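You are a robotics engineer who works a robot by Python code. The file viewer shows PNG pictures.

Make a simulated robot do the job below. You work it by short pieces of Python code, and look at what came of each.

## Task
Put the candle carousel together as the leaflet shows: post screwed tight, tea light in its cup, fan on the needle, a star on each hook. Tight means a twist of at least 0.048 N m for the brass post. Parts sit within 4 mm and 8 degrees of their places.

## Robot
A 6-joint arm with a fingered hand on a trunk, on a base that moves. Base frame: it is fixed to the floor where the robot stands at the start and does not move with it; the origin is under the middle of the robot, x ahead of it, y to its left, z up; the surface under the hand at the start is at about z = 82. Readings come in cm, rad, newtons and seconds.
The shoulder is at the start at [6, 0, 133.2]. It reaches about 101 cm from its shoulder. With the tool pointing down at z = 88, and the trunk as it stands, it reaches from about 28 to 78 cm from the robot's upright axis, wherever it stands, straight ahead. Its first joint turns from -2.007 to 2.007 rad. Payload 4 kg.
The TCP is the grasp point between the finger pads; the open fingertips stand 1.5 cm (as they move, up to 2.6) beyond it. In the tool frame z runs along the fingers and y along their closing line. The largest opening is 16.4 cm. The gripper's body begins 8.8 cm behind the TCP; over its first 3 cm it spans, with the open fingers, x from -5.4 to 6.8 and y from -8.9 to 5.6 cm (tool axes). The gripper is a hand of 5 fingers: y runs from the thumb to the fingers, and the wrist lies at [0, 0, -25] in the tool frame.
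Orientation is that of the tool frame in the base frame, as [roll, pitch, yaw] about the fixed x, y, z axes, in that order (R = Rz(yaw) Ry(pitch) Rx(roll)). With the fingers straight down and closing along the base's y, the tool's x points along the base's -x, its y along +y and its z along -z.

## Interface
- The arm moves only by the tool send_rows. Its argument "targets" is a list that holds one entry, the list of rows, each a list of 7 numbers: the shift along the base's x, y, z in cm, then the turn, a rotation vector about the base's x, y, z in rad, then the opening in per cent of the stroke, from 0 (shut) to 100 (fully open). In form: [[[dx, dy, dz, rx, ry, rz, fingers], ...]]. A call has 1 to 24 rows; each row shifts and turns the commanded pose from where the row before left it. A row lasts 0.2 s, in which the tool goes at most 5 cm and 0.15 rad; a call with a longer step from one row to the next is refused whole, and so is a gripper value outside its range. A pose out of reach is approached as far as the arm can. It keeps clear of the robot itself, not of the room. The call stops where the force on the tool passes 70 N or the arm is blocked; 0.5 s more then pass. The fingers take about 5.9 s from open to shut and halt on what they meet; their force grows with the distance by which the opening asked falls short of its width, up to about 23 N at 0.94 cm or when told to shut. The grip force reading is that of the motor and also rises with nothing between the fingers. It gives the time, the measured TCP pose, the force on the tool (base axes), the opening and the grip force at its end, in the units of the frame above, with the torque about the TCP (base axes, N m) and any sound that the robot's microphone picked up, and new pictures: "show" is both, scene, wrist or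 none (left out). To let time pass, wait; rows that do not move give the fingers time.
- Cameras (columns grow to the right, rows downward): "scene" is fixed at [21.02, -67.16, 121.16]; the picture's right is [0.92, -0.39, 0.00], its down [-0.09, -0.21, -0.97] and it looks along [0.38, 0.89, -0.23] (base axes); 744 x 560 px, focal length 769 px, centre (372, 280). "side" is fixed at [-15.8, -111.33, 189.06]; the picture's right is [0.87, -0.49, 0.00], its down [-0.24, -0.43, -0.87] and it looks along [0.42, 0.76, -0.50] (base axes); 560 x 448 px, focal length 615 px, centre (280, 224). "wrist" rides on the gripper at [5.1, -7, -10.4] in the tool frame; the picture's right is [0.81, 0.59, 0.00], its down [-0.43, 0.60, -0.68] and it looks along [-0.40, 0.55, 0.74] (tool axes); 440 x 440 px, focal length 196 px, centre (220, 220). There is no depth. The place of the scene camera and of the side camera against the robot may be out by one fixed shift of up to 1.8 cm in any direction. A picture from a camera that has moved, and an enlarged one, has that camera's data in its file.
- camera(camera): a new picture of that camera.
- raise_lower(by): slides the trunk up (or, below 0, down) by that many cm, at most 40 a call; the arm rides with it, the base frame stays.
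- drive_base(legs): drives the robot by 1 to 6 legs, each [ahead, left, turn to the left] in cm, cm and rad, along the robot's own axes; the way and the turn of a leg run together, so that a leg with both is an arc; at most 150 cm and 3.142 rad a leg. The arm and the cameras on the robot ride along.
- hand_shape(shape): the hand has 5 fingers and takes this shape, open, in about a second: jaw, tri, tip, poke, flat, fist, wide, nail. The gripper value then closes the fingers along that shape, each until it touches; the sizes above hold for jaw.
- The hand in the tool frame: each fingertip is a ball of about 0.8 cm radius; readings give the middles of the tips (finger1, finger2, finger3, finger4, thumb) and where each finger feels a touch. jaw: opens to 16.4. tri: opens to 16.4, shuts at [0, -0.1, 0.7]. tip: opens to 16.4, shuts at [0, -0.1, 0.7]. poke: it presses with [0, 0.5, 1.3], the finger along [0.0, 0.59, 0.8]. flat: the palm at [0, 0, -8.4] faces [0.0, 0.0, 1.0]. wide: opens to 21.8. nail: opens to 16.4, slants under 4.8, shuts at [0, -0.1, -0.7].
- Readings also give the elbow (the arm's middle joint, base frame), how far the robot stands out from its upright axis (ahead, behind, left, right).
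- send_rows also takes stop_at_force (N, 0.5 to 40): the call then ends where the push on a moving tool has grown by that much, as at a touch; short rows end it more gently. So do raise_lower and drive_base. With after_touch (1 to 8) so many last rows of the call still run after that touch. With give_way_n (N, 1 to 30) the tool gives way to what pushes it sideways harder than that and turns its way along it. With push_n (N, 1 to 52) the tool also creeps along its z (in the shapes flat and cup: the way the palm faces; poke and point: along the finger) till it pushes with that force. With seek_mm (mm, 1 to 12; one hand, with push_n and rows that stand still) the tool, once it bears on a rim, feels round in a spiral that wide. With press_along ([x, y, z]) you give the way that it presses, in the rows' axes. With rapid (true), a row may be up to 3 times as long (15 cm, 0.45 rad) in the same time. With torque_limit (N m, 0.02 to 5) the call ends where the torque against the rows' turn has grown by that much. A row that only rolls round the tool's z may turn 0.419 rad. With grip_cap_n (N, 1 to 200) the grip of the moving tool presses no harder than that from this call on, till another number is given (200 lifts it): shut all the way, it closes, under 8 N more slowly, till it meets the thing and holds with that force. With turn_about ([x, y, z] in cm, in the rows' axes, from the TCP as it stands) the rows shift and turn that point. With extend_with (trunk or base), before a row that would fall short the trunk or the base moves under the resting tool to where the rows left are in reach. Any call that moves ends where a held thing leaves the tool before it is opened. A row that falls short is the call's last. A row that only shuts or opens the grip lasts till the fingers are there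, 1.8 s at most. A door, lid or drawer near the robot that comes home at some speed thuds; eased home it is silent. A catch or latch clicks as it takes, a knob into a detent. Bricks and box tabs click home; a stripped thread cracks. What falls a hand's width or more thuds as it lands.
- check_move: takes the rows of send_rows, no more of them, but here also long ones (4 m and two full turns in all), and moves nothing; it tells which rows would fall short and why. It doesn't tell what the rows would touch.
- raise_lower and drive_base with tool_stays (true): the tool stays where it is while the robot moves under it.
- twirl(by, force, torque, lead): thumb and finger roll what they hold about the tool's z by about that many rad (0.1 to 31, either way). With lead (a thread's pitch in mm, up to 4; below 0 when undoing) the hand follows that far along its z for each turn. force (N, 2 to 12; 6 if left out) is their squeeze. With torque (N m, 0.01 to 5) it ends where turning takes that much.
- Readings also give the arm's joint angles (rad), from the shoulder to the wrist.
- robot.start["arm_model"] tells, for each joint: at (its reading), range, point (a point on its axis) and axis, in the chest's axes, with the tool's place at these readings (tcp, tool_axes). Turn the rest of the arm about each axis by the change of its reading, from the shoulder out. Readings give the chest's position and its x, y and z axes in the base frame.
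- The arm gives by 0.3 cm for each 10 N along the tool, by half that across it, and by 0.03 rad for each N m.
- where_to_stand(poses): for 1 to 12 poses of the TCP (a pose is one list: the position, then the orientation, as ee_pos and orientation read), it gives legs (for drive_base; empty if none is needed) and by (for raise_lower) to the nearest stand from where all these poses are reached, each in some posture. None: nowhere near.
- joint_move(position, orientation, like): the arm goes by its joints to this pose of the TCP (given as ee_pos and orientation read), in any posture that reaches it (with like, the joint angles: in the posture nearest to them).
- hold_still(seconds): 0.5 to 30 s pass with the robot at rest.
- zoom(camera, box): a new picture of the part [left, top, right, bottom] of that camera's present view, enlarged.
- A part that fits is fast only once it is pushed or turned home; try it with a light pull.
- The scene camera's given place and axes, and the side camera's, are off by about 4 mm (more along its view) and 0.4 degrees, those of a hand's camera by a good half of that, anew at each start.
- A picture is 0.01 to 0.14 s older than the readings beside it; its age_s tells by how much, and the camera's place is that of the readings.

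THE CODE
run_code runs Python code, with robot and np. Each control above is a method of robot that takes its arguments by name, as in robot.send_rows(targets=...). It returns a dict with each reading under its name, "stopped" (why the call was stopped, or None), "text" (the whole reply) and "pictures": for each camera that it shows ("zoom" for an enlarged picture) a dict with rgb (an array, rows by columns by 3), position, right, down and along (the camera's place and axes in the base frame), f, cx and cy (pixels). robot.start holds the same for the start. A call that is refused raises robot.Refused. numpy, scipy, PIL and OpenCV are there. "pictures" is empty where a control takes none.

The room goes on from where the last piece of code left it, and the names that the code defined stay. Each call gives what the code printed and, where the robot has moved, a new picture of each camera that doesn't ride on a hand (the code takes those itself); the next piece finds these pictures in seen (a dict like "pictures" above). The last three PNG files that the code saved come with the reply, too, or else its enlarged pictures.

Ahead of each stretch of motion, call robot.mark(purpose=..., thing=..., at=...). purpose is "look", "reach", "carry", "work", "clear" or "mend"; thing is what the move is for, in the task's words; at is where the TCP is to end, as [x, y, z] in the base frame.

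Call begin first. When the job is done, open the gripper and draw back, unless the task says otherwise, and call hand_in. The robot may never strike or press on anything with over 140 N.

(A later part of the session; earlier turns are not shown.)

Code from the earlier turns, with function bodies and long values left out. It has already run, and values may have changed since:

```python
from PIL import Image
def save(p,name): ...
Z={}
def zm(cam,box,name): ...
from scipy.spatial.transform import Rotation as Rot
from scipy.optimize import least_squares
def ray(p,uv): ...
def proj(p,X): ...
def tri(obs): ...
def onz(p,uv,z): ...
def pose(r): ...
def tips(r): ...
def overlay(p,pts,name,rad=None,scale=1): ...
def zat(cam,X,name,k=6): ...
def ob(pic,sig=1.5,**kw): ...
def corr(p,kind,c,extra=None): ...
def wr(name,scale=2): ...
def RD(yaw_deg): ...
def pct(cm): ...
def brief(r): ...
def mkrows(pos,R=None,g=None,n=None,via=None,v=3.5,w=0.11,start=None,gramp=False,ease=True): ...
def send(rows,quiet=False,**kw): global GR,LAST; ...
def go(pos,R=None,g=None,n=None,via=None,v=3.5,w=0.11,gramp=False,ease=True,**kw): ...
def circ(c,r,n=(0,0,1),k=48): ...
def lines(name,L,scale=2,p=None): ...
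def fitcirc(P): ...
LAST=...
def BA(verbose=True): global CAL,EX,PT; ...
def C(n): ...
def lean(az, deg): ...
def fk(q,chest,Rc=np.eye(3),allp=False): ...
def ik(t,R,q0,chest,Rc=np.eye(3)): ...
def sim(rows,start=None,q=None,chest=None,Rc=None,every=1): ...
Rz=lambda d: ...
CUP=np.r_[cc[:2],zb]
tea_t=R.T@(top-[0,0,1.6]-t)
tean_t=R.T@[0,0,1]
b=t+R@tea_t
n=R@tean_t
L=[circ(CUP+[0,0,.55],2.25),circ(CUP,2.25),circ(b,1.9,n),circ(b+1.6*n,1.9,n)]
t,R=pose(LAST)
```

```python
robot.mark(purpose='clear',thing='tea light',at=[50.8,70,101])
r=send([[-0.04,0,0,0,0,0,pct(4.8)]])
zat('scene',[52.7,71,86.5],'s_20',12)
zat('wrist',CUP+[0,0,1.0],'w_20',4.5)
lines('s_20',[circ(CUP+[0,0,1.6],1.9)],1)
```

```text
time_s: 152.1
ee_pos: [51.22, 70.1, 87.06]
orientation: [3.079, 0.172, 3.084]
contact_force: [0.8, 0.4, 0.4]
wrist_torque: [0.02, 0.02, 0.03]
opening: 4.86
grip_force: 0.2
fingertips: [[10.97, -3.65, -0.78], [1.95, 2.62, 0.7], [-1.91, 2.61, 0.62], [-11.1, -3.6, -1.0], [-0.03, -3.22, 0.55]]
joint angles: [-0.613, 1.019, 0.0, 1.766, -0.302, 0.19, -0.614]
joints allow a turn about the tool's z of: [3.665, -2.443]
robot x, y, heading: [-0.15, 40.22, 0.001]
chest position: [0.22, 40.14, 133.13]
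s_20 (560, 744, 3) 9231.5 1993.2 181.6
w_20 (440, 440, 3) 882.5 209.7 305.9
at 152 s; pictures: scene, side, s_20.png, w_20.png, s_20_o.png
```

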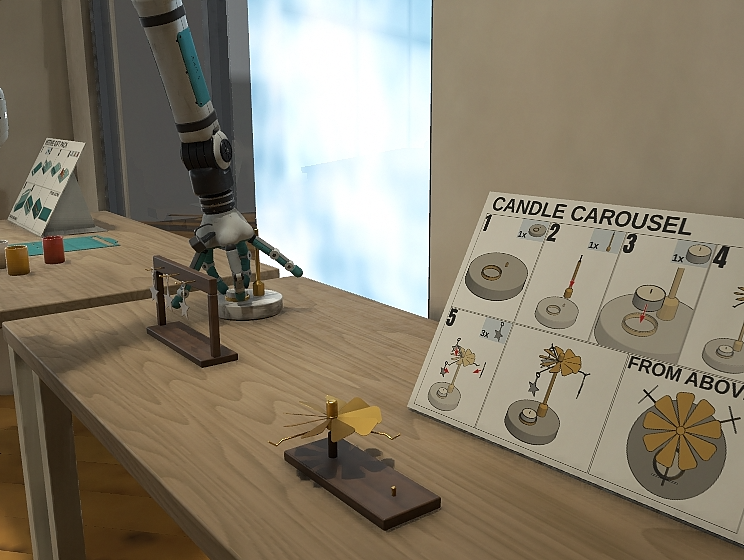

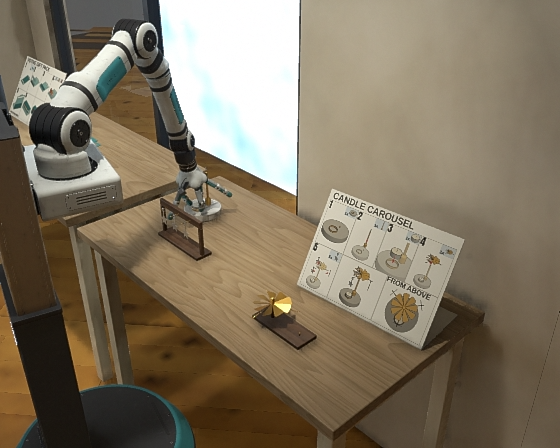

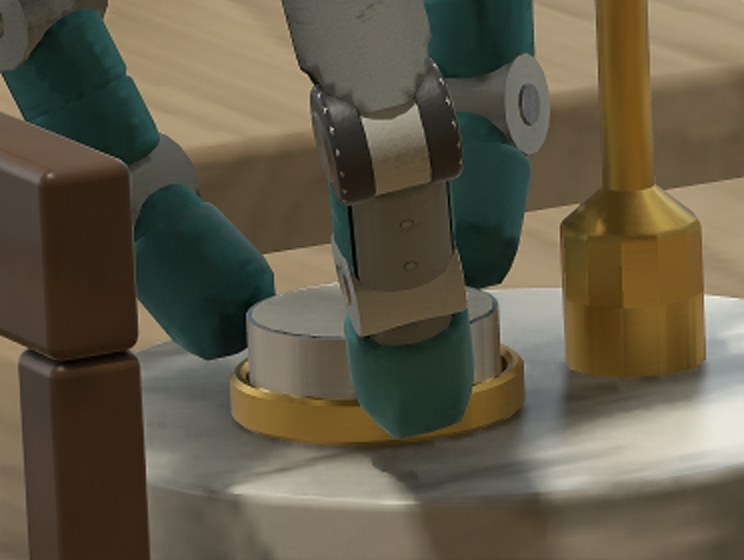

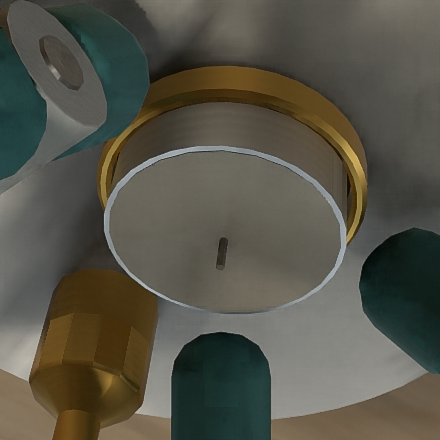

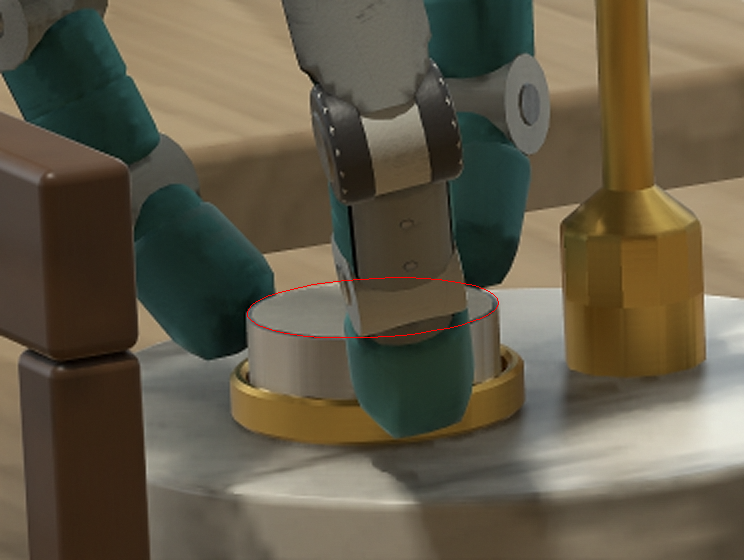

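```python
zat('scene',[47.9,6.7,87.5],'s_hub',12)
H=np.array([PT['hookA'],PT['hookB'],PT['hookC']]);FC=H.mean(0);print(H,FC,np.linalg.norm((H-FC)[:,:2],axis=1),np.degrees(np.arctan2(*(H-FC)[:,1::-1].T)))
for n in ['valA','kneeA']: print(n,np.linalg.norm((PT[n]-FC)[:2]),PT[n][2])
print(tri([(C('w_fan3'),(204.5,281)),(C('w_fan2'),(231,216)),(C('s_fan2'),(371,218)),(C('d_fan2'),(280,181))]))
L=[circ(np.r_[FC[:2],z],0.6) for z in (86.0,87.5,89.0)]
lines('s_hub',L,1)
for uv in [(200,125),(298,147),(348,207),(328,290),(250,345),(105,160),(45,252)]:
    X=onz(C('w_fan3'),uv,87.45)-FC;print(uv,round(np.degrees(np.arctan2(X[1],X[0]))%360,1),np.linalg.norm(X[:2]))
```

```text
s_hub (560, 744, 3) 9224.9 849.3 -1325.1
[[38.966  4.285 86.978]
 [51.821  0.502 86.966]
 [48.631 13.379 87.07 ]] [46.473  6.055 87.005] [7.712 7.71  7.635] [-166.728  -46.079   73.579]
valA 6.771517837476703 86.26828097238355
kneeA 6.1753205329767535 86.70934536984791
(array([46.431,  5.87 , 89.616]), [0.07, 0.02, 0.02, 0.06])
(200, 125) 242.8 4.6582964433123815
(298, 147) 200.8 4.628325571611295
(348, 207) 163.5 5.1315872981751465
(328, 290) 125.8 5.540812401857529
(250, 345) 89.1 5.358742622092034
(105, 160) 279.8 4.900277250859991
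(45, 252) 325.1 5.176333877019725
at 152 s; pictures: s_hub.png, s_hub_o.png
```

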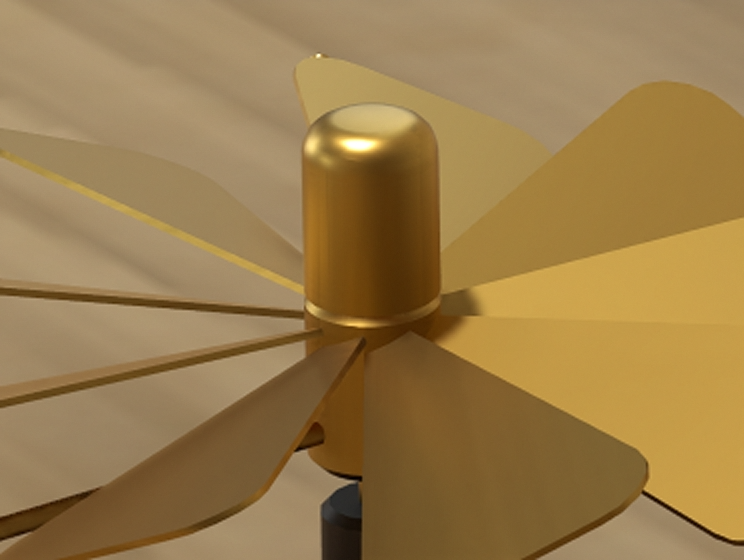

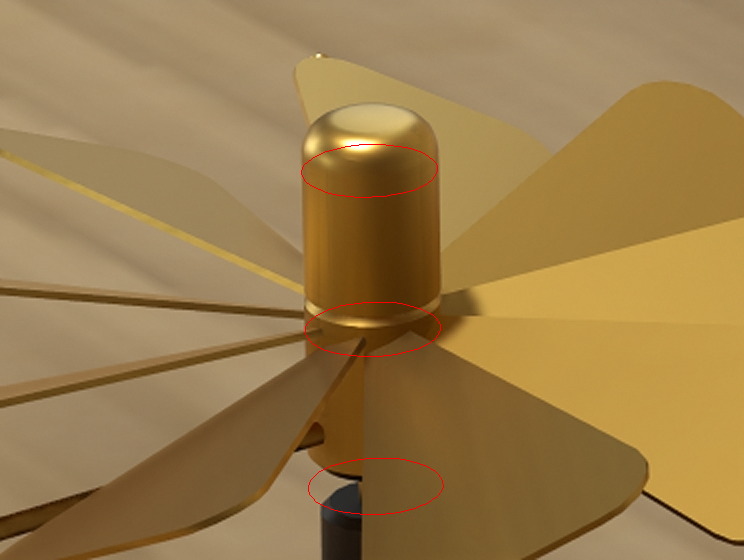

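```python
t,R=pose(LAST)
HUB=np.array([46.45,5.93,89.38])
robot.mark(purpose='reach',thing='fan',at=list(map(float,HUB)))
rows=mkrows(HUB+[0,0,3],RD(-31),pct(2.6),via=[t+[-0.3,-0.1,10],t+[-1,-0.5,18],[47,10,101]],n=24,gramp=True)
print(np.linalg.norm(np.array(rows)[:,:3],axis=1).max());sim(rows,every=2)
```

```text
4.4060653407873005
0 [51.207 70.096 87.477] [-0.614  1.013  1.767 -0.292  0.196 -0.62 ] 0.0 
2 [51.107 70.062 90.813] [-0.614  0.929  1.81  -0.234  0.243 -0.66 ] 0.0 
4 [50.831 69.943 97.482] [-0.615  0.768  1.874 -0.157  0.352 -0.698] 0.0 
6 [ 50.125  65.419 103.223] [-0.544  0.59   1.996 -0.101  0.422 -0.771] 0.0 
8 [ 49.559  56.647 103.718] [-0.376  0.509  2.127 -0.05   0.385 -0.932] 0.0 
10 [ 49.052  47.853 103.495] [-0.18   0.474  2.203  0.005  0.362 -1.125] 0.0 
12 [ 48.571  39.069 102.98 ] [ 0.032  0.476  2.222  0.048  0.363 -1.324] 0.0 
14 [ 48.092  30.3   102.258] [ 0.241  0.513  2.182  0.064  0.389 -1.495] 0.0 
16 [ 47.602  21.564 101.218] [ 0.43   0.585  2.086  0.056  0.435 -1.624] 0.0 
18 [47.089 12.966 99.41 ] [ 0.59   0.695  1.937  0.034  0.492 -1.711] 0.0 
20 [46.669  7.612 95.725] [ 0.676  0.831  1.801  0.014  0.504 -1.741] 0.0 
22 [46.474  6.108 92.757] [ 0.698  0.915  1.738  0.004  0.489 -1.734] 0.0 
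23 [46.45  5.93 92.38] [ 0.701  0.926  1.73   0.003  0.487 -1.733] 0.0
at 152 s; pictures: none, as the robot has not moved
```

```python
for w in rows[:4]: w[6]=pct(4.8)
r=send(rows)
zat('wrist',HUB-[0,0,1],'w_21',2.6)
zat('scene',HUB+[1.2,0,0],'s_21',6)
L=[circ(np.r_[HUB[:2],z],0.6) for z in (87.8,89.25)]
lines('w_21',L,2)
overlay(C('s_21'),tips(LAST),'s_21.png',0.8)
zat('scene',[54.5,72,88],'s_21b',8)
```

```text
time_s: 158.2
ee_pos: [46.42, 5.92, 92.41]
orientation: [3.138, 0.003, 2.602]
contact_force: [0.2, -0.8, -0.4]
wrist_torque: [-0.03, 0.03, 0.0]
opening: 2.62
grip_force: 0.0
fingertips: [[10.98, -3.45, -0.76], [1.15, 1.64, 0.67], [-1.21, 1.71, 0.5], [-11.1, -3.63, -0.88], [0.01, -2.14, 0.57]]
joint angles: [0.7, 0.918, 0.0, 1.74, 0.012, 0.478, -1.742]
joints allow a turn about the tool's z of: [4.712, -1.222]
robot x, y, heading: [-0.15, 40.22, 0.001]
chest position: [0.32, 39.72, 133.16]
w_21 (440, 440, 3) 510.1 215.3 334.9
s_21 (560, 744, 3) 4615.8 610.2 -443.3
s_21b (560, 744, 3) 6154.3 1390.4 292.8
at 158 s; pictures: scene, side, w_21_o.png, s_21.png, s_21b.png
```

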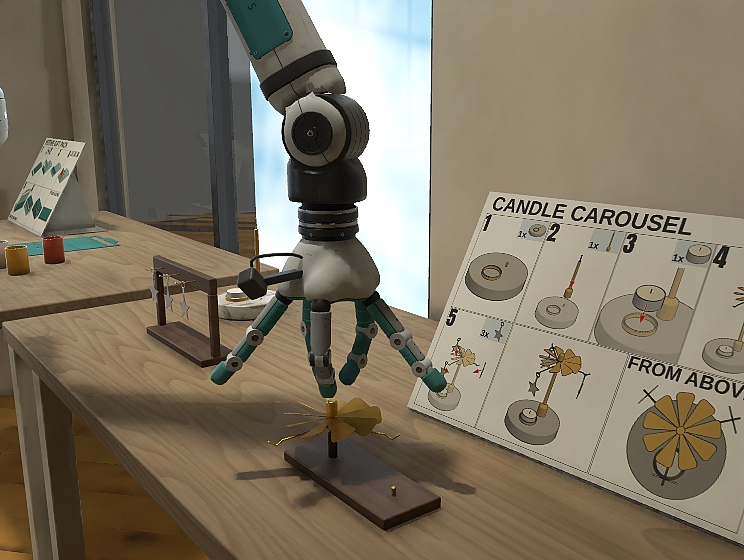

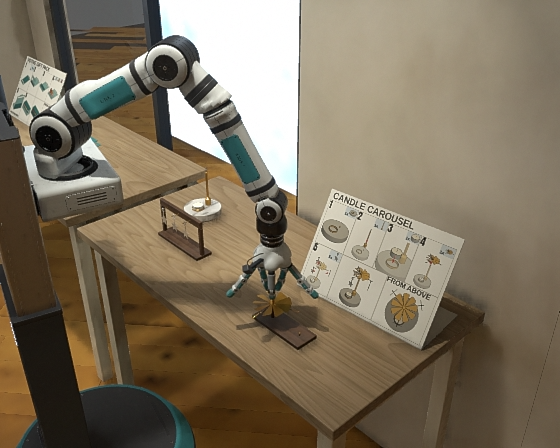

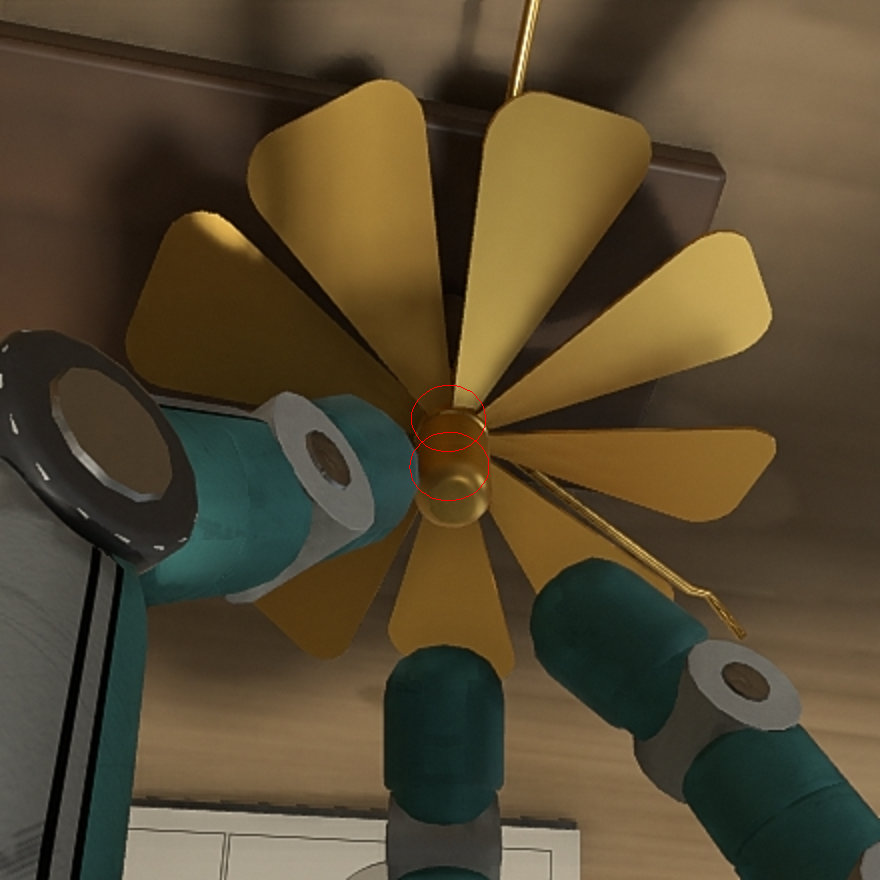

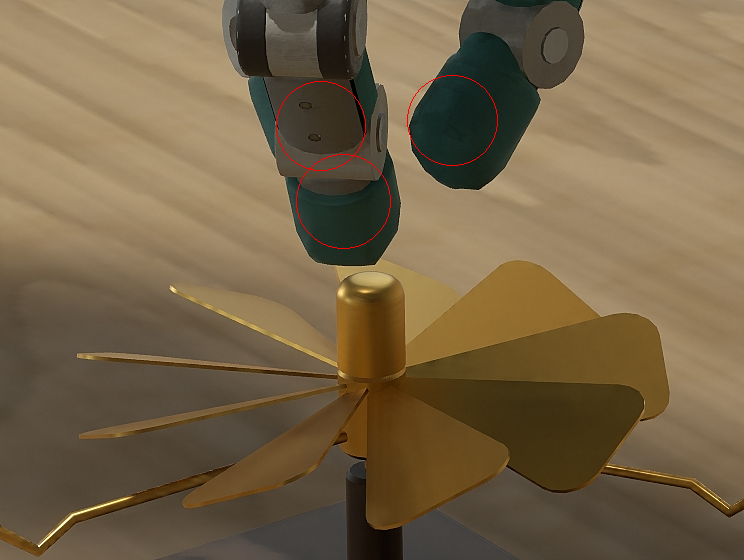

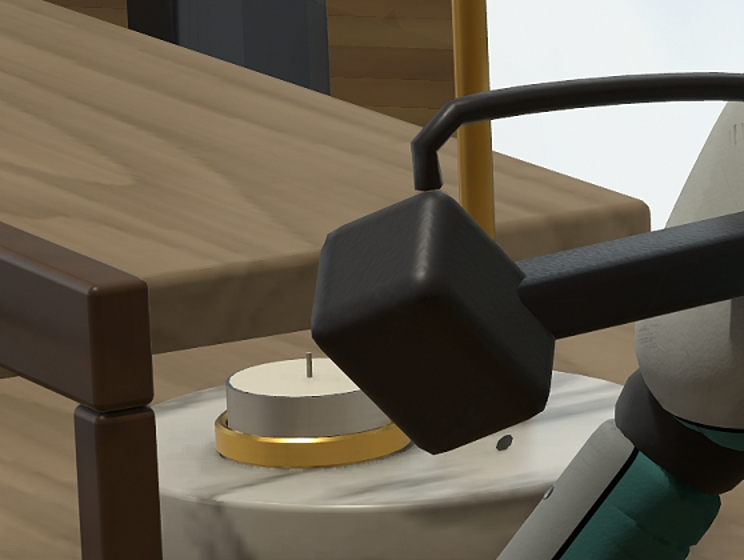

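```python
zat('wrist',PT['hookA'],'w_21b',4)
print(proj(C('w_21b'),PT['hookA']),proj(C('w_21b'),PT['valA']),proj(C('w_21'),PT['hookC'])*2,proj(C('w_21'),PT['leaf'])*2)
zat('side',HUB+[1.2,0,4],'d_21',6);overlay(C('d_21'),tips(LAST),'d_21.png',0.8,2)
zat('scene',HUB+[1.2,0,4],'s_21c',2.8);overlay(C('s_21c'),tips(LAST),'s_21c.png',0.8,2)
t,R=pose(LAST)
for n in ['w_21','w_21b']: print(R.T@(Z[n]['position']-t),Z[n].get('age_s'))
```

```text
w_21b (440, 440, 3) 784.6 119.2 868.0
[231.796 205.499] [213.667 275.362] [745.117 623.008] [578.667 820.742]
d_21 (448, 560, 3) 3691.0 322.3 -151.1
s_21c (560, 744, 3) 2154.0 484.4 40.9
[  4.828  -6.894 -10.539] 0.113
[  4.828  -6.894 -10.539] 0.113
at 158 s; pictures: w_21b.png, d_21.png, s_21c.png
```

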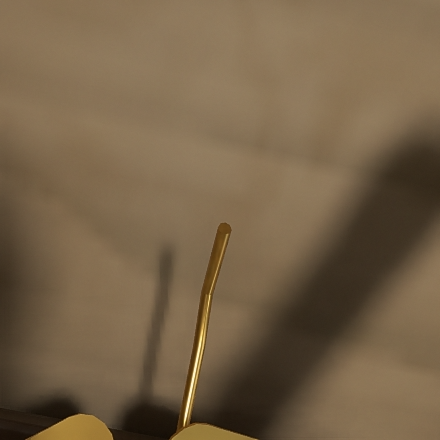

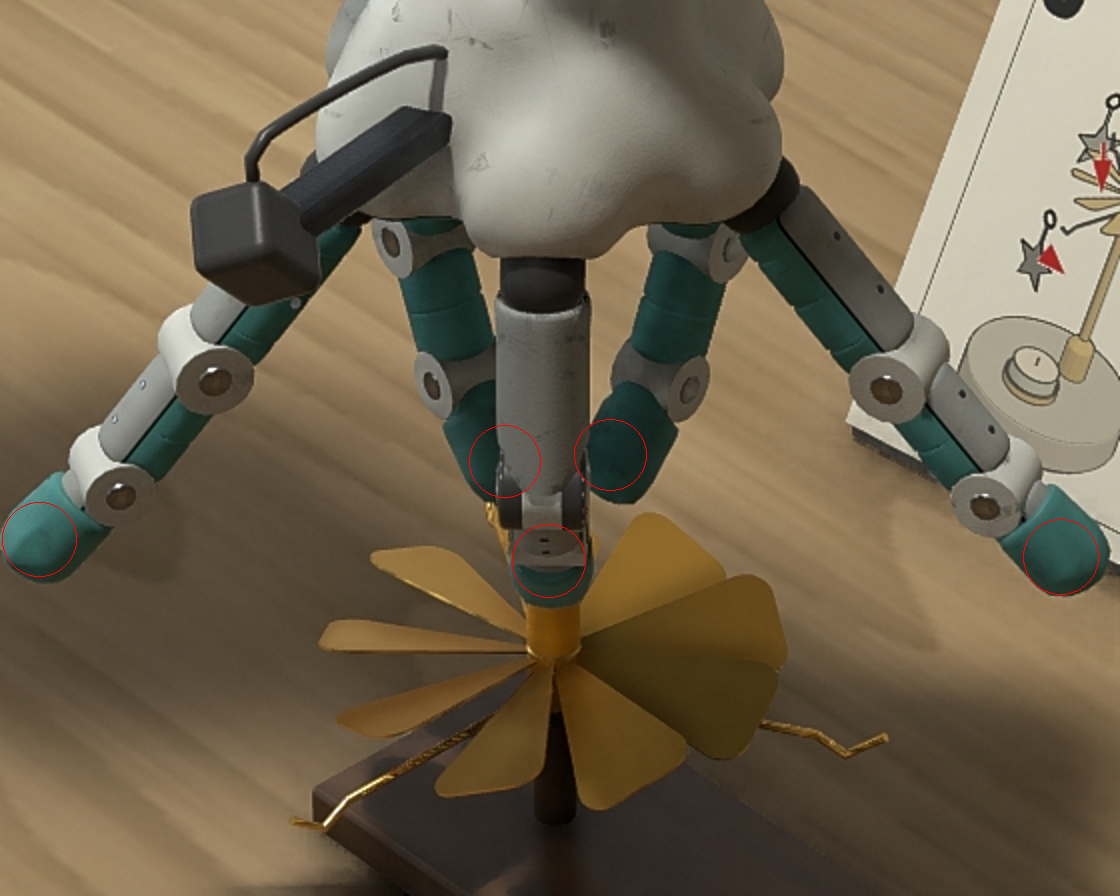

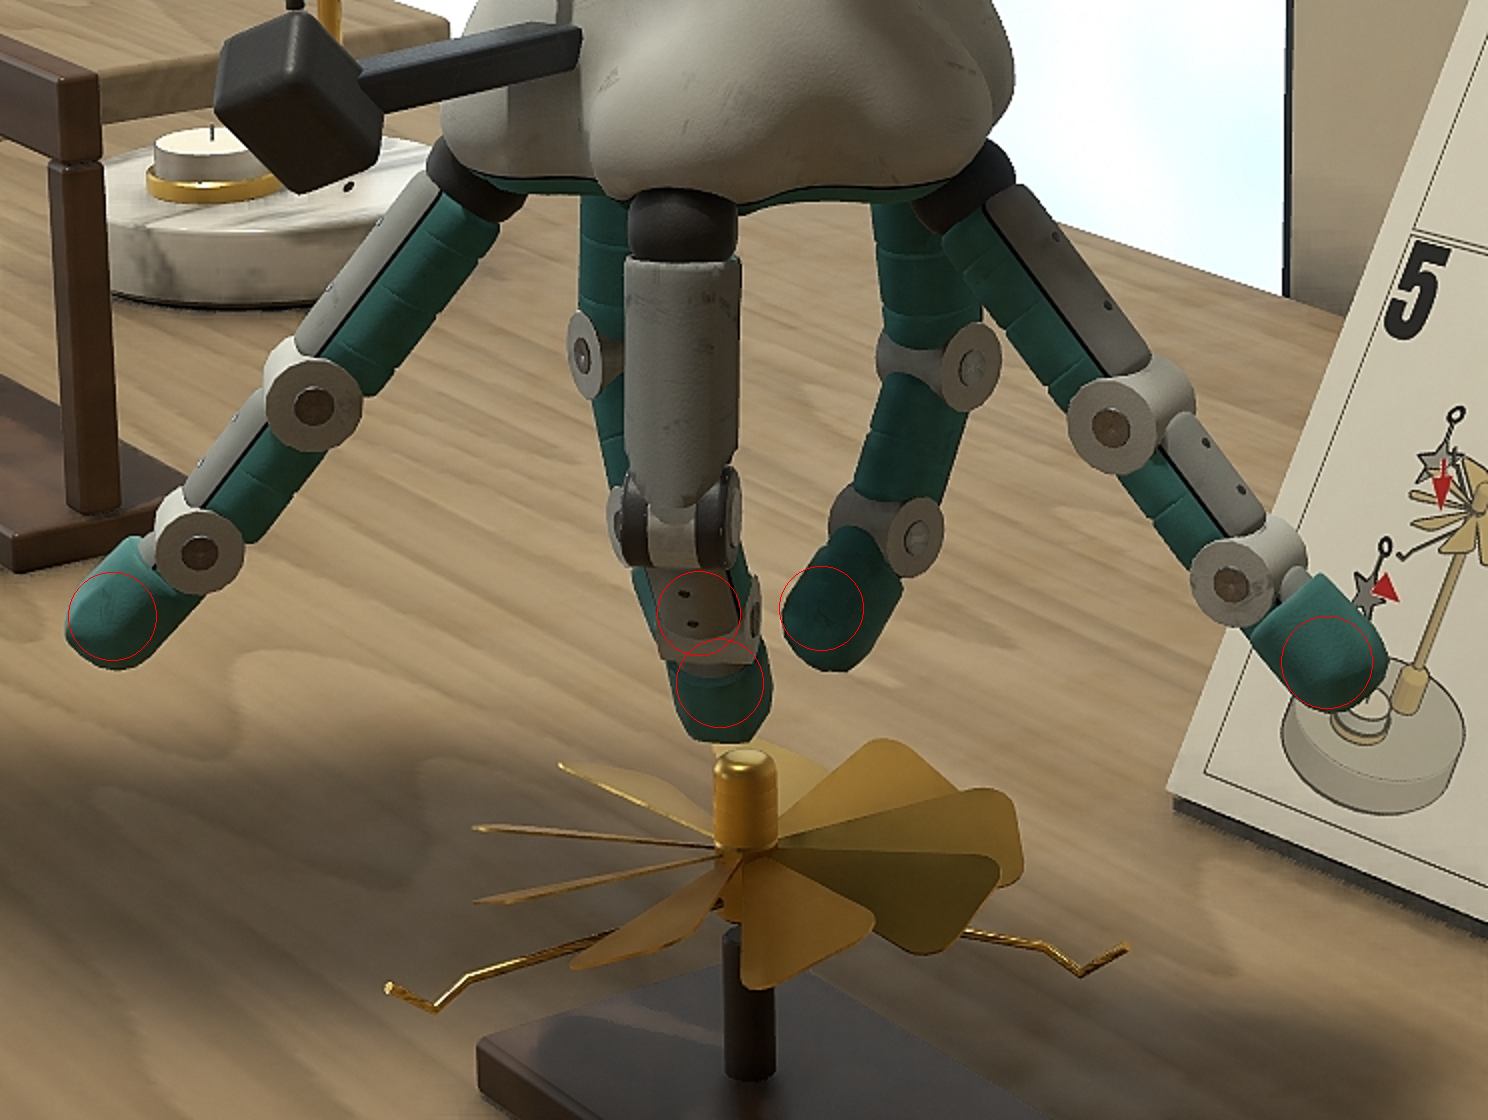

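```python
log={'w_fan2':((50.6,-4.95,111.94),(3.141,0,3.141)),'w_1':((50.58,-4.92,111.96),(-3.14,0,3.141)),'w_2':((48.82,-4.14,100.24),(-3.14,0,3.141)),'w_g1':((48.69,-4.43,91.33),(3.135,-0.002,-3.141)),'w_l1':((48.78,-4.31,102.94),(-3.139,-0.004,3.141)),'w_3':((48.84,35.41,102.92),(-3.138,0.005,3.141)),'w_5':((55.73,71.63,96.54),(-3.139,0.001,1.952)),'w_6':((55.5,71.32,94.05),(3.134,0.033,1.953)),'w_8':((55.84,71.09,92.64),(3.124,-0.015,-0.329)),'w_9':((55.89,71.16,92.56),(-3.127,0.021,2.627)),'w_14':((42.4,25.16,87.52),(3.114,0.057,3.071)),'w_15':((42.59,24.99,84.03),(3.125,0.051,2.654)),'w_16':((42.82,24.98,83.84),(3.126,0.049,2.655)),'w_17':((50.95,70.23,91.17),(3.079,0.172,3.084)),'w_18':((51.31,70.13,87.59),(3.079,0.172,3.084)),'w_19':((51.32,70.15,87.02),(3.079,0.172,3.084)),'w_20':((51.22,70.1,87.06),(3.079,0.172,3.084)),'w_21':(LAST['ee_pos'],LAST['orientation'])}
A=[]
for n,(t,o) in log.items():
    R=Rot.from_euler('xyz',o).as_matrix();p=Z[n];A.append(np.r_[R.T@(p['position']-t),R.T@p['right'],R.T@p['along']]);print(n,A[-1])
print(np.mean(A,0),np.std(A,0))
print(fk(LAST['joint angles'],np.array(LAST['chest position']),np.array(LAST['chest axes']).T)[0],LAST['ee_pos'])
```

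```text
w_fan2 [  4.846  -7.057 -10.444   0.81    0.586  -0.001  -0.396   0.548   0.737]
w_1 [  4.826  -7.079 -10.439   0.81    0.586  -0.003  -0.395   0.549   0.736]
w_2 [  5.016  -7.16  -10.589   0.809   0.588  -0.003  -0.396   0.549   0.736]
w_g1 [  4.855  -6.978 -10.487   0.809   0.588   0.     -0.399   0.548   0.735]
w_l1 [  5.028  -7.    -10.452   0.809   0.588  -0.     -0.397   0.547   0.737]
w_3 [  4.993  -7.131 -10.48    0.809   0.588  -0.003  -0.396   0.549   0.736]
w_5 [  4.963  -6.846 -10.507   0.811   0.586   0.002  -0.399   0.549   0.735]
w_6 [  4.841  -6.72  -10.397   0.808   0.59   -0.     -0.399   0.547   0.736]
w_8 [  5.189  -7.144 -10.561   0.809   0.588   0.002  -0.399   0.546   0.737]
w_9 [  5.009  -7.156 -10.534   0.81    0.587  -0.001  -0.395   0.547   0.738]
w_14 [  4.998  -7.059 -10.32    0.808   0.589   0.     -0.4     0.547   0.735]
w_15 [  4.862  -6.88  -10.277   0.809   0.588  -0.001  -0.396   0.548   0.737]
w_16 [  4.979  -6.979 -10.396   0.81    0.587   0.001  -0.398   0.548   0.736]
w_17 [  5.013  -7.024 -10.282   0.81    0.587  -0.002  -0.396   0.549   0.736]
w_18 [  4.881  -6.984 -10.521   0.809   0.588  -0.001  -0.397   0.548   0.737]
w_19 [  4.91   -7.097 -10.503   0.81    0.587  -0.002  -0.396   0.548   0.736]
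w_20 [  4.937  -7.134 -10.398   0.809   0.587   0.     -0.397   0.547   0.737]
w_21 [  4.828  -6.894 -10.539   0.81    0.587   0.001  -0.399   0.549   0.734]
[  4.943  -7.018 -10.451   0.809   0.587  -0.001  -0.397   0.548   0.736] [0.093 0.118 0.089 0.001 0.001 0.002 0.001 0.001 0.001]
[46.593  5.782 92.5  ] [46.42, 5.92, 92.41]
at 158 s; pictures: none, as the robot has not moved
```

```python
MOUNT=np.mean(A,0)[:3]
def resect(obs,sig=0.12):
    # obs: (pic, X, uv); returns shift of the hand camera, and the TCP
    def f(d):
        return np.concatenate([(proj(corr(Z[n],'w',CAL,np.r_[d[:3],d[3:]]),X)-np.array(uv))/Z[n]['f']*np.linalg.norm(np.array(X)-Z[n]['position'])/0.05 for n,X,uv in obs]+[d[:3]/sig,d[3:]/0.002])
    s=least_squares(f,np.zeros(6));print('resid',s.fun[:-6]*0.05,'shift',s.x)
    R=pose(LAST)[1];return Z[obs[0][0]]['position']+s.x[:3]-R@MOUNT
tt=resect([('w_21b',PT['hookA'],(224.5,229)),('w_21b',PT['valA'],(207,294)),('w_21',PT['hookC'],(371,318)),('w_21',[46.44,5.9,89.6],(227,251)),('w_21',PT['leaf'],(290,415))],0.2)
print(tt,LAST['ee_pos'])
```

```text
resid [ 0.059 -0.015  0.062  0.038  0.021  0.017 -0.128 -0.046 -0.042 -0.014] shift [-0.252 -0.053 -0.127  0.     0.001 -0.003]
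[46.33   5.914 92.372] [46.42, 5.92, 92.41]
at 158 s; pictures: none, as the robot has not moved
```

```python
def gofrom(t0,pos,R=None,g=None,n=None,via=None,v=3.5,w=0.11,gramp=False,ease=True,**kw):
    return send(mkrows(pos,R,g,n,via,v,w,(np.array(t0,float),pose(LAST)[1]),gramp,ease),**kw)
r=gofrom(tt,[46.44,5.9,89.45],RD(-31),pct(2.0),n=6)
r=send([[0,0,0,0,0,0,0]],grip_cap_n=6)
if r['grip_force']<4: r=send([[0,0,0,0,0,0,0]]*3)
zat('wrist',HUB-[0,0,1],'w_22',2)
zat('scene',HUB+[1.2,0,-1],'s_22',4.5)
zat('side',HUB+[1.2,0,-1],'d_22',9)
```

```text
time_s: 159.7
ee_pos: [46.7, 5.84, 89.42]
orientation: [-3.138, 0.005, 2.603]
contact_force: [1.1, -0.1, -1.3]
wrist_torque: [-0.04, 0.03, -0.02]
opening: 1.97
grip_force: 0.1
fingertips: [[11.0, -3.65, -0.84], [1.01, 1.39, 0.61], [-1.01, 1.4, 0.66], [-11.1, -3.63, -0.88], [0.04, -1.83, 0.7]]
joint angles: [0.696, 0.988, 0.0, 1.705, -0.007, 0.445, -1.721]
joints allow a turn about the tool's z of: [4.712, -1.222]
robot x, y, heading: [-0.15, 40.22, 0.001]
chest position: [0.33, 39.71, 133.16]
time_s: 161.2
ee_pos: [46.68, 5.87, 89.44]
orientation: [-3.138, 0.003, 2.603]
contact_force: [-0.6, 0.0, -0.5]
mean force: [-0.13, 0.15, 0.26]
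wrist_torque: [0.02, 0.01, 0.0]
opening: 0.65
grip_force: 4.1
fingertips: [[10.46, -3.36, -0.38], [0.81, 1.06, 0.71], [-0.74, 0.96, 0.66], [-10.51, -3.42, -0.3], [0.04, -1.15, 0.65]]
touch: [-, [0.41, 0.61, 0.69], [-0.26, 0.49, 0.69], -, [0.09, -0.47, 0.7]]
joint angles: [0.696, 0.986, 0.0, 1.705, -0.007, 0.445, -1.721]
joints allow a turn about the tool's z of: [4.712, -1.222]
robot x, y, heading: [-0.15, 40.22, 0.001]
chest position: [0.33, 39.71, 133.16]
w_22 (440, 440, 3) 392.3 214.0 267.6
s_22 (560, 744, 3) 3460.3 550.1 -301.4
d_22 (448, 560, 3) 5536.4 342.1 -475.0
at 161 s; pictures: scene, side, w_22.png, s_22.png, d_22.png
```

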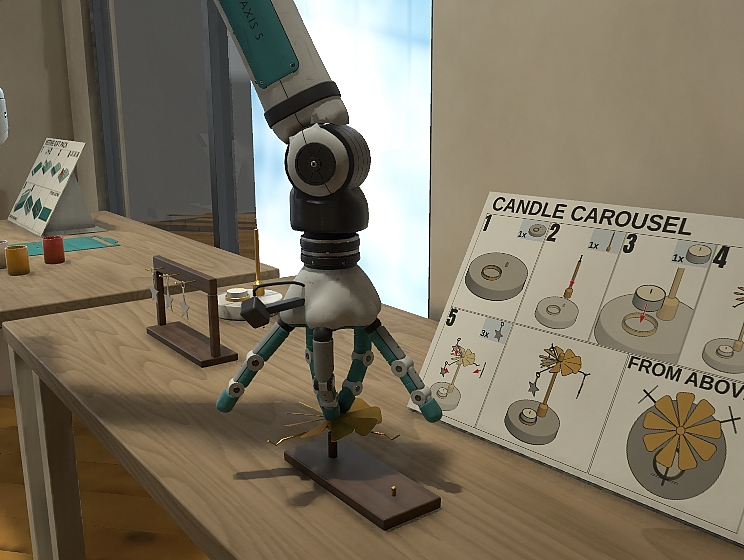

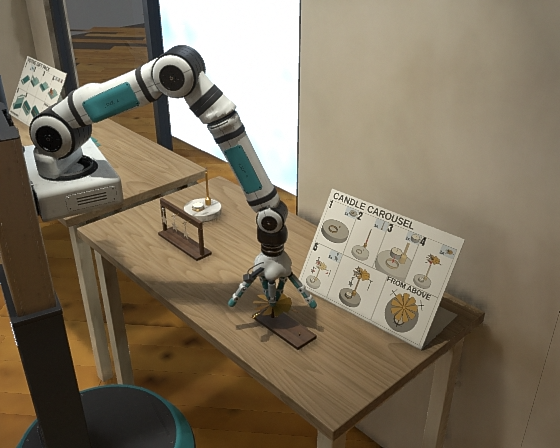

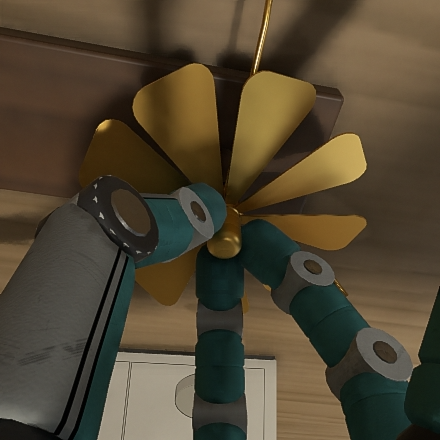

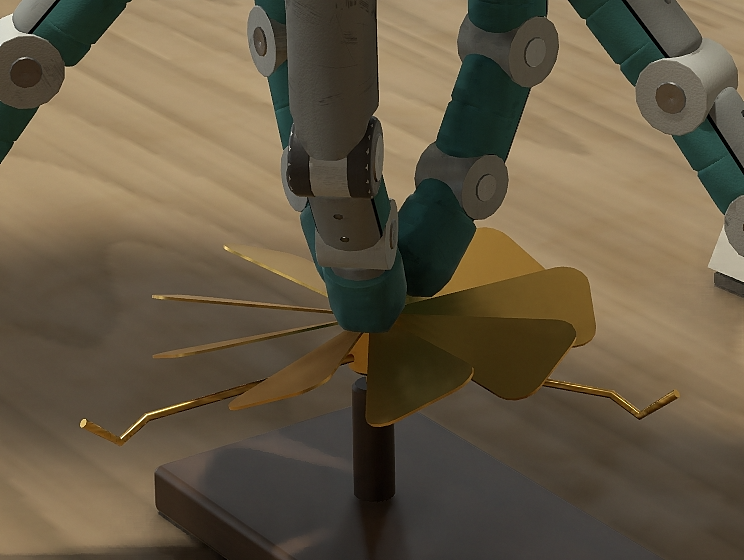

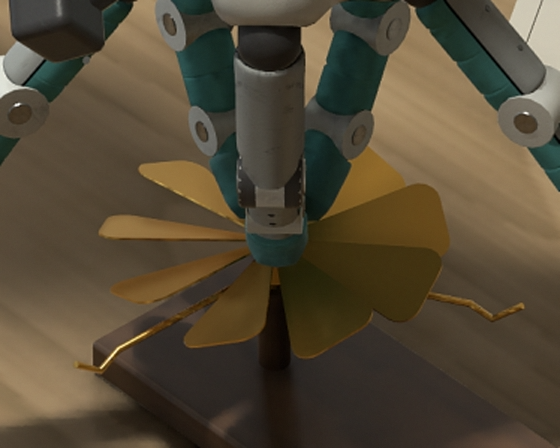

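```python
t,R=pose(LAST)
NDL=PT['ndlP'].copy()
robot.mark(purpose='carry',thing='fan',at=[float(NDL[0]),float(NDL[1]),100.5])
up=[[0,0,z,0,0,0,0] for z in (0.2,0.5,0.8,1.1,1.5)]
t1=t+[0,0,4.1]
Rfan=RD(-94.5)
rows=mkrows(NDL+[0,0,4.6],Rfan,via=[t1+[0,0,11],[55,66,106]],n=30,start=(t1,R))
# blend: drop the slow start of the long stretch into fewer rows
rows=np.array(rows); first=rows[:3].sum(0); first[6]=0
rows=up+[list(map(float,first))]+rows[3:].tolist()
print(np.round(np.linalg.norm(np.array(rows)[:,:3],axis=1),1))
def resample(rows,n):
    a=np.array(rows);c=np.vstack([np.zeros(6),np.cumsum(a[:,:6],0)]);x=np.linspace(0,len(a),n+1)
    d=np.diff(np.stack([np.interp(x,np.arange(len(a)+1),c[:,i]) for i in range(6)],1),axis=0)
    return [[*map(float,d[i]),float(a[min(len(a)-1,int(x[i+1]-1e-9)),6])] for i in range(n)]
rows=resample(rows,24);print(np.round(np.linalg.norm(np.array(rows)[:,:3],axis=1),1))
r=send(rows)
zat('scene',NDL+[1.3,0,1],'s_23',8)
zat('side',NDL+[1.3,0,1],'d_23',10)
zat('wrist',NDL-[0,0,1],'w_23',2)
```

```text
[0.2 0.5 0.8 1.1 1.5 2.1 1.7 2.1 2.6 3.1 3.1 3.1 3.1 3.1 3.1 3.1 3.1 3.1 3.1 3.1 3.1 3.1 3.1 3.1 3.1 3.1 3.1 2.6 2.1 1.7 1.2 0.7 0.2]
[0.4 0.9 1.5 2.4 2.5 2.9 3.8 4.3 4.3 4.3 4.3 4.3 4.3 4.3 4.3 4.3 4.3 4.3 4.3 4.  3.2 2.2 1.3 0.5]
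time_s: 167.2
ee_pos: [55.99, 71.69, 103.89]
orientation: [3.142, -0.002, 1.489]
contact_force: [0.3, -0.6, -0.9]
wrist_torque: [0.0, 0.03, -0.01]
opening: 0.61
grip_force: 6.0
fingertips: [[8.92, -2.9, 0.38], [0.66, 0.98, 0.73], [-0.74, 0.93, 0.61], [-8.89, -2.94, 0.42], [0.04, -1.15, 0.65]]
touch: [-, [0.44, 0.62, 0.69], [-0.36, 0.6, 0.74], -, [-0.03, -0.5, 0.71]]
joint angles: [-0.564, 0.789, 0.0, 1.578, 0.005, 0.77, 0.642]
joints allow a turn about the tool's z of: [2.269, -3.665]
robot x, y, heading: [-0.15, 40.22, 0.001]
chest position: [0.08, 40.22, 133.14]
s_23 (560, 744, 3) 6154.3 1285.6 812.0
d_23 (448, 560, 3) 6154.3 1014.0 807.0
w_23 (440, 440, 3) 392.3 221.4 320.4
at 167 s; pictures: scene, side, s_23.png, d_23.png, w_23.png
```

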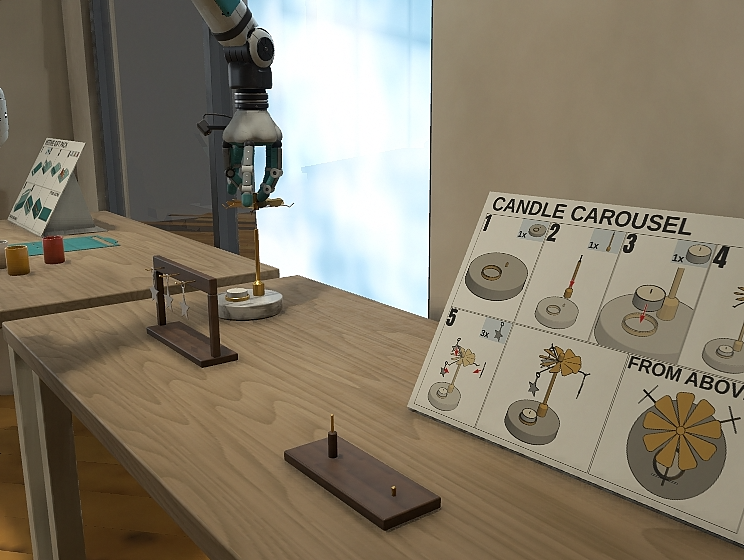

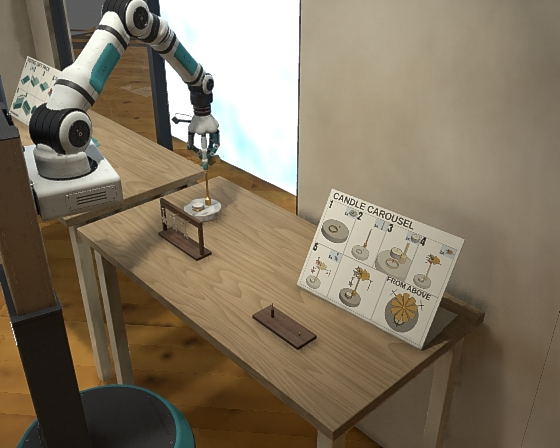

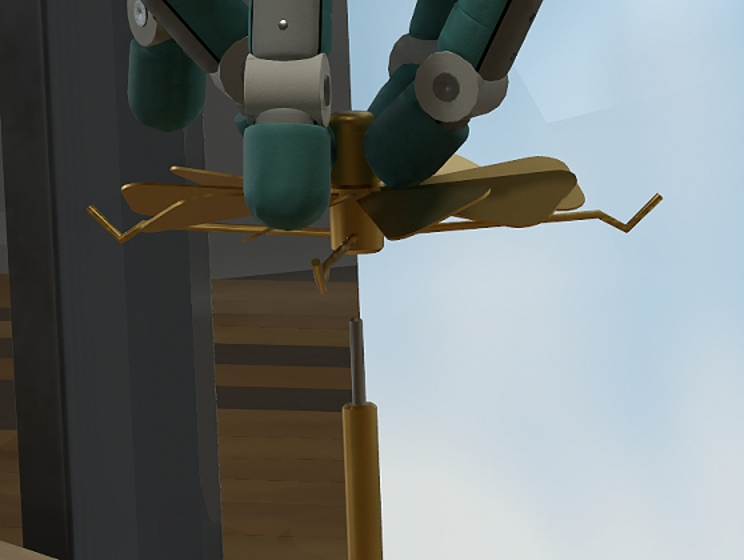

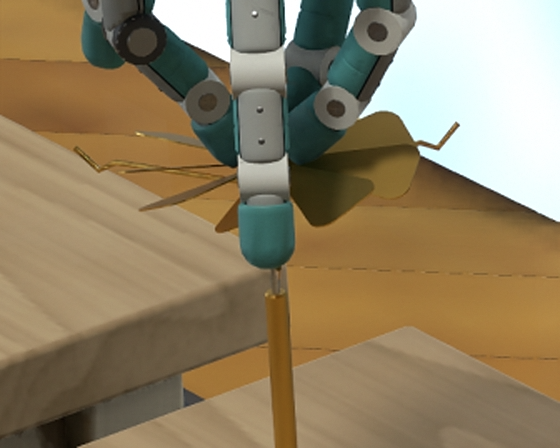

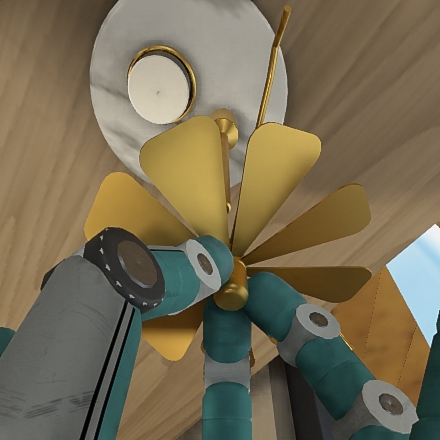

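```python
zat('wrist',NDL+[0,0,0.5],'w_23b',6)
zat('wrist',NDL+[-3,3.4,-2],'w_23c',4)
zat('scene',NDL+[1.3,0,1],'s_23b',16)
zat('scene',HUB+[1.2,0,-3],'s_peg',12)
save(Z['w_23b'],'w_23b.png');save(Z['w_23c'],'w_23c.png');save(Z['s_23b'],'s_23b.png')
for n in ['w_23b','w_23c']: Image.fromarray(Z[n]['rgb']).resize((880,880),Image.BICUBIC).save(n+'.png')
```

```text
w_23b (440, 440, 3) 1175.8 223.9 469.4
w_23c (440, 440, 3) 784.6 192.4 652.0
s_23b (560, 744, 3) 12308.7 2200.0 1344.0
s_peg (560, 744, 3) 9224.9 844.5 -1476.1
at 167 s; pictures: s_23b.png, w_23b.png, w_23c.png
```

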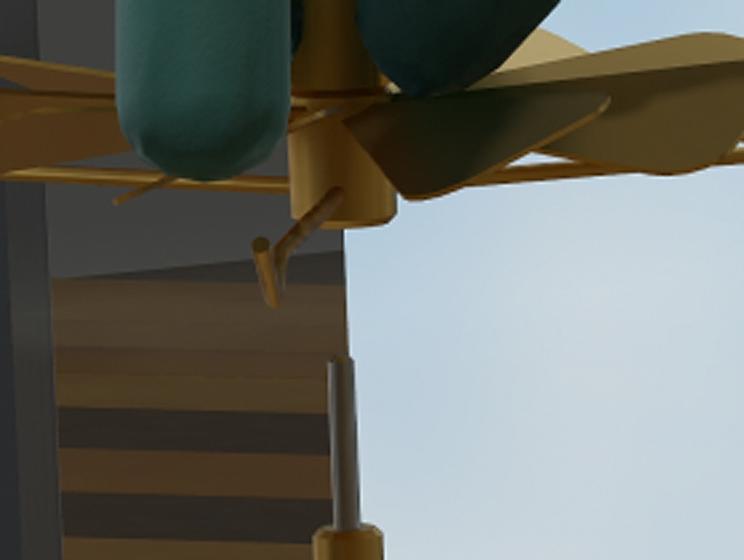

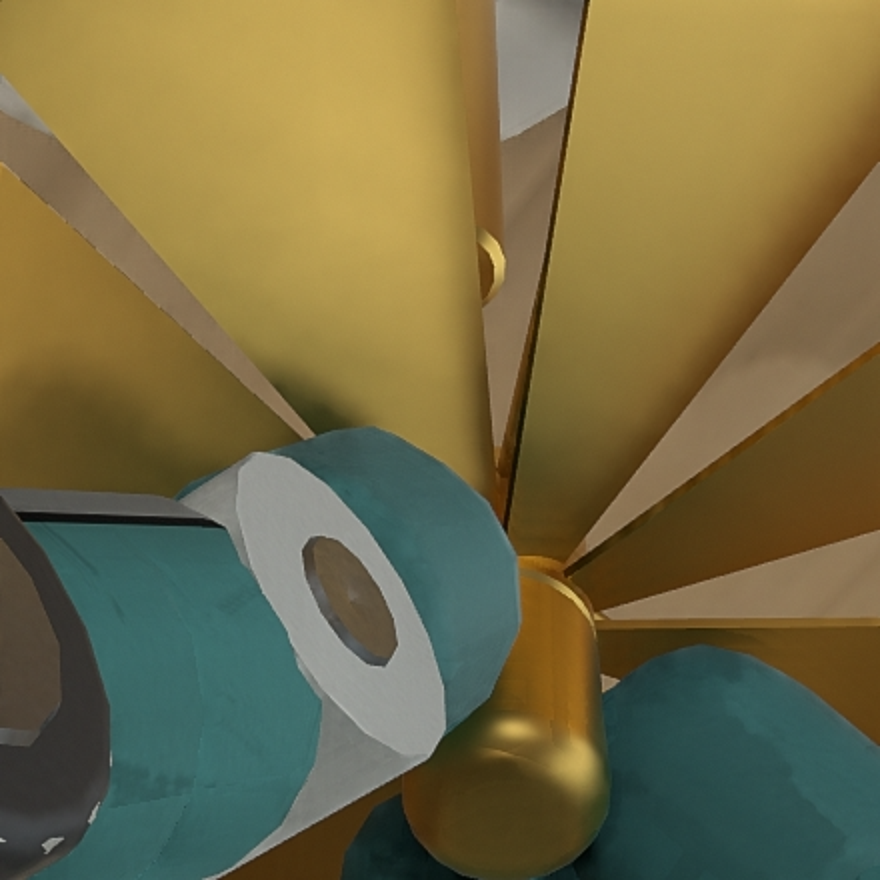

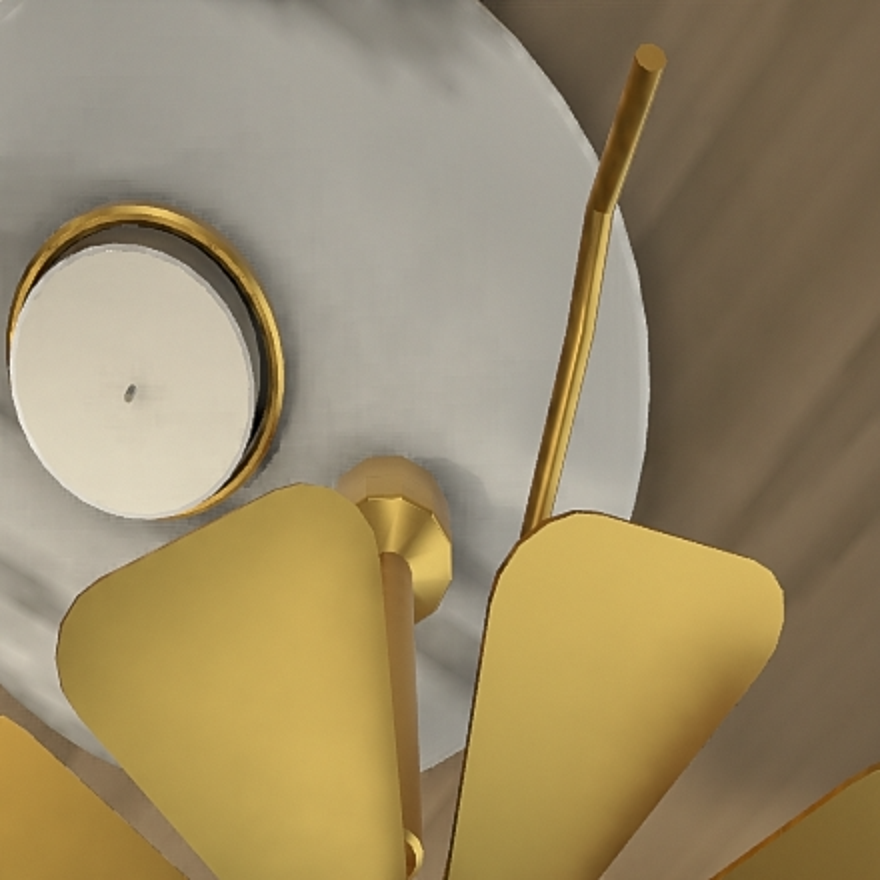

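```python
def resect2(obs,sig=0.12):
    def f(d):
        return np.concatenate([(proj(corr(Z[n],'w',CAL,d),X)-np.array(uv))/Z[n]['f']*np.linalg.norm(np.array(X)-Z[n]['position'])/0.04 for n,X,uv in obs]+[d[:3]/sig,d[3:]/0.002])
    s=least_squares(f,np.zeros(6));print('resid',s.fun[:-6]*0.04,'shift',s.x)
    EX[tuple(np.round(Z[obs[0][0]]['position'],2))]=s.x
    return Z[obs[0][0]]['position']+s.x[:3]-pose(LAST)[1]@MOUNT
tt=resect2([('w_23b',PT['shP'],(228.4,136)),('w_23c',PT['neckP'],(195.5,287))]);print(tt)
# fan model: origin at the hub's mouth
def fanpts(x):
    Rf=Rot.from_rotvec([x[3],x[4],0]).as_matrix()@Rot.from_euler('z',x[5]).as_matrix();D={'mouth':[0,0,0],'top':[0,0,3.25]}
    for k in range(3):
        c,s=np.cos(k*2*np.pi/3),np.sin(k*2*np.pi/3)
        for nm,(rr,z) in FANP.items(): D[nm+str(k)]=[rr*c,rr*s,z]
    return {k:x[:3]+Rf@np.array(v) for k,v in D.items()}
FANP={'tip':(7.69,0.65),'val':(6.8,-0.1),'knee':(6.2,0.37),'root':(0.6,0.35)}
def fitfan(obs,x0,prior=None):
    def f(x):
        D=fanpts(x);r=[(proj(C(n),D[k])-np.array(uv))/Z[n]['f']*np.linalg.norm(D[k]-Z[n]['position']) for n,k,uv in obs]
        if prior: r.append(prior(x,D))
        return np.concatenate(r)
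    s=least_squares(f,np.array(x0,float));print('fan',s.x[:3],np.degrees(s.x[3:]),'resid',np.round(s.fun,2));return s.x
xf=fitfan([('w_23b','top',(253,407)),('w_23c','tip0',(325,28.5)),('w_23c','val0',(300,105)),('s_23b','mouth',(345,219)),('s_23b','tip1',(261,245)),('s_23b','val1',(274,301)),('s_23','tip0',(89,208)),('s_23','tip2',(660,196)),('s_23','val0',(121,241)),('s_23','val2',(627,229)),('d_23','tip0',(76,149)),('d_23','tip2',(458,124))],[56,71.7,100.7,0,0,np.radians(130)])
print(NDL,NDL-xf[:3])
print('peg top',onz(C('s_peg'),(372,280),86)); save(Z['s_peg'],'s_peg.png')
lines('s_peg',[circ(np.r_[46.44,5.9,z],.15) for z in (86,87,88)],1)
```

```text
resid [ 0.025 -0.044 -0.025  0.037] shift [-0.002 -0.008 -0.07  -0.001 -0.    -0.   ]
[ 56.066  71.853 103.876]
fan [ 56.188  71.823 100.765] [ -1.36   -0.286 128.694] resid [ 0.02  0.11  0.01  0.02 -0.01 -0.02 -0.02  0.   -0.01 -0.   -0.01  0.02  0.04  0.03 -0.05  0.    0.04  0.03 -0.04  0.04 -0.01 -0.02 -0.03 -0.04]
[56.058 71.674 99.19 ] [-0.13  -0.149 -1.575]
peg top [46.896  7.164 86.   ]
at 167 s; pictures: s_peg.png, s_peg_o.png
```

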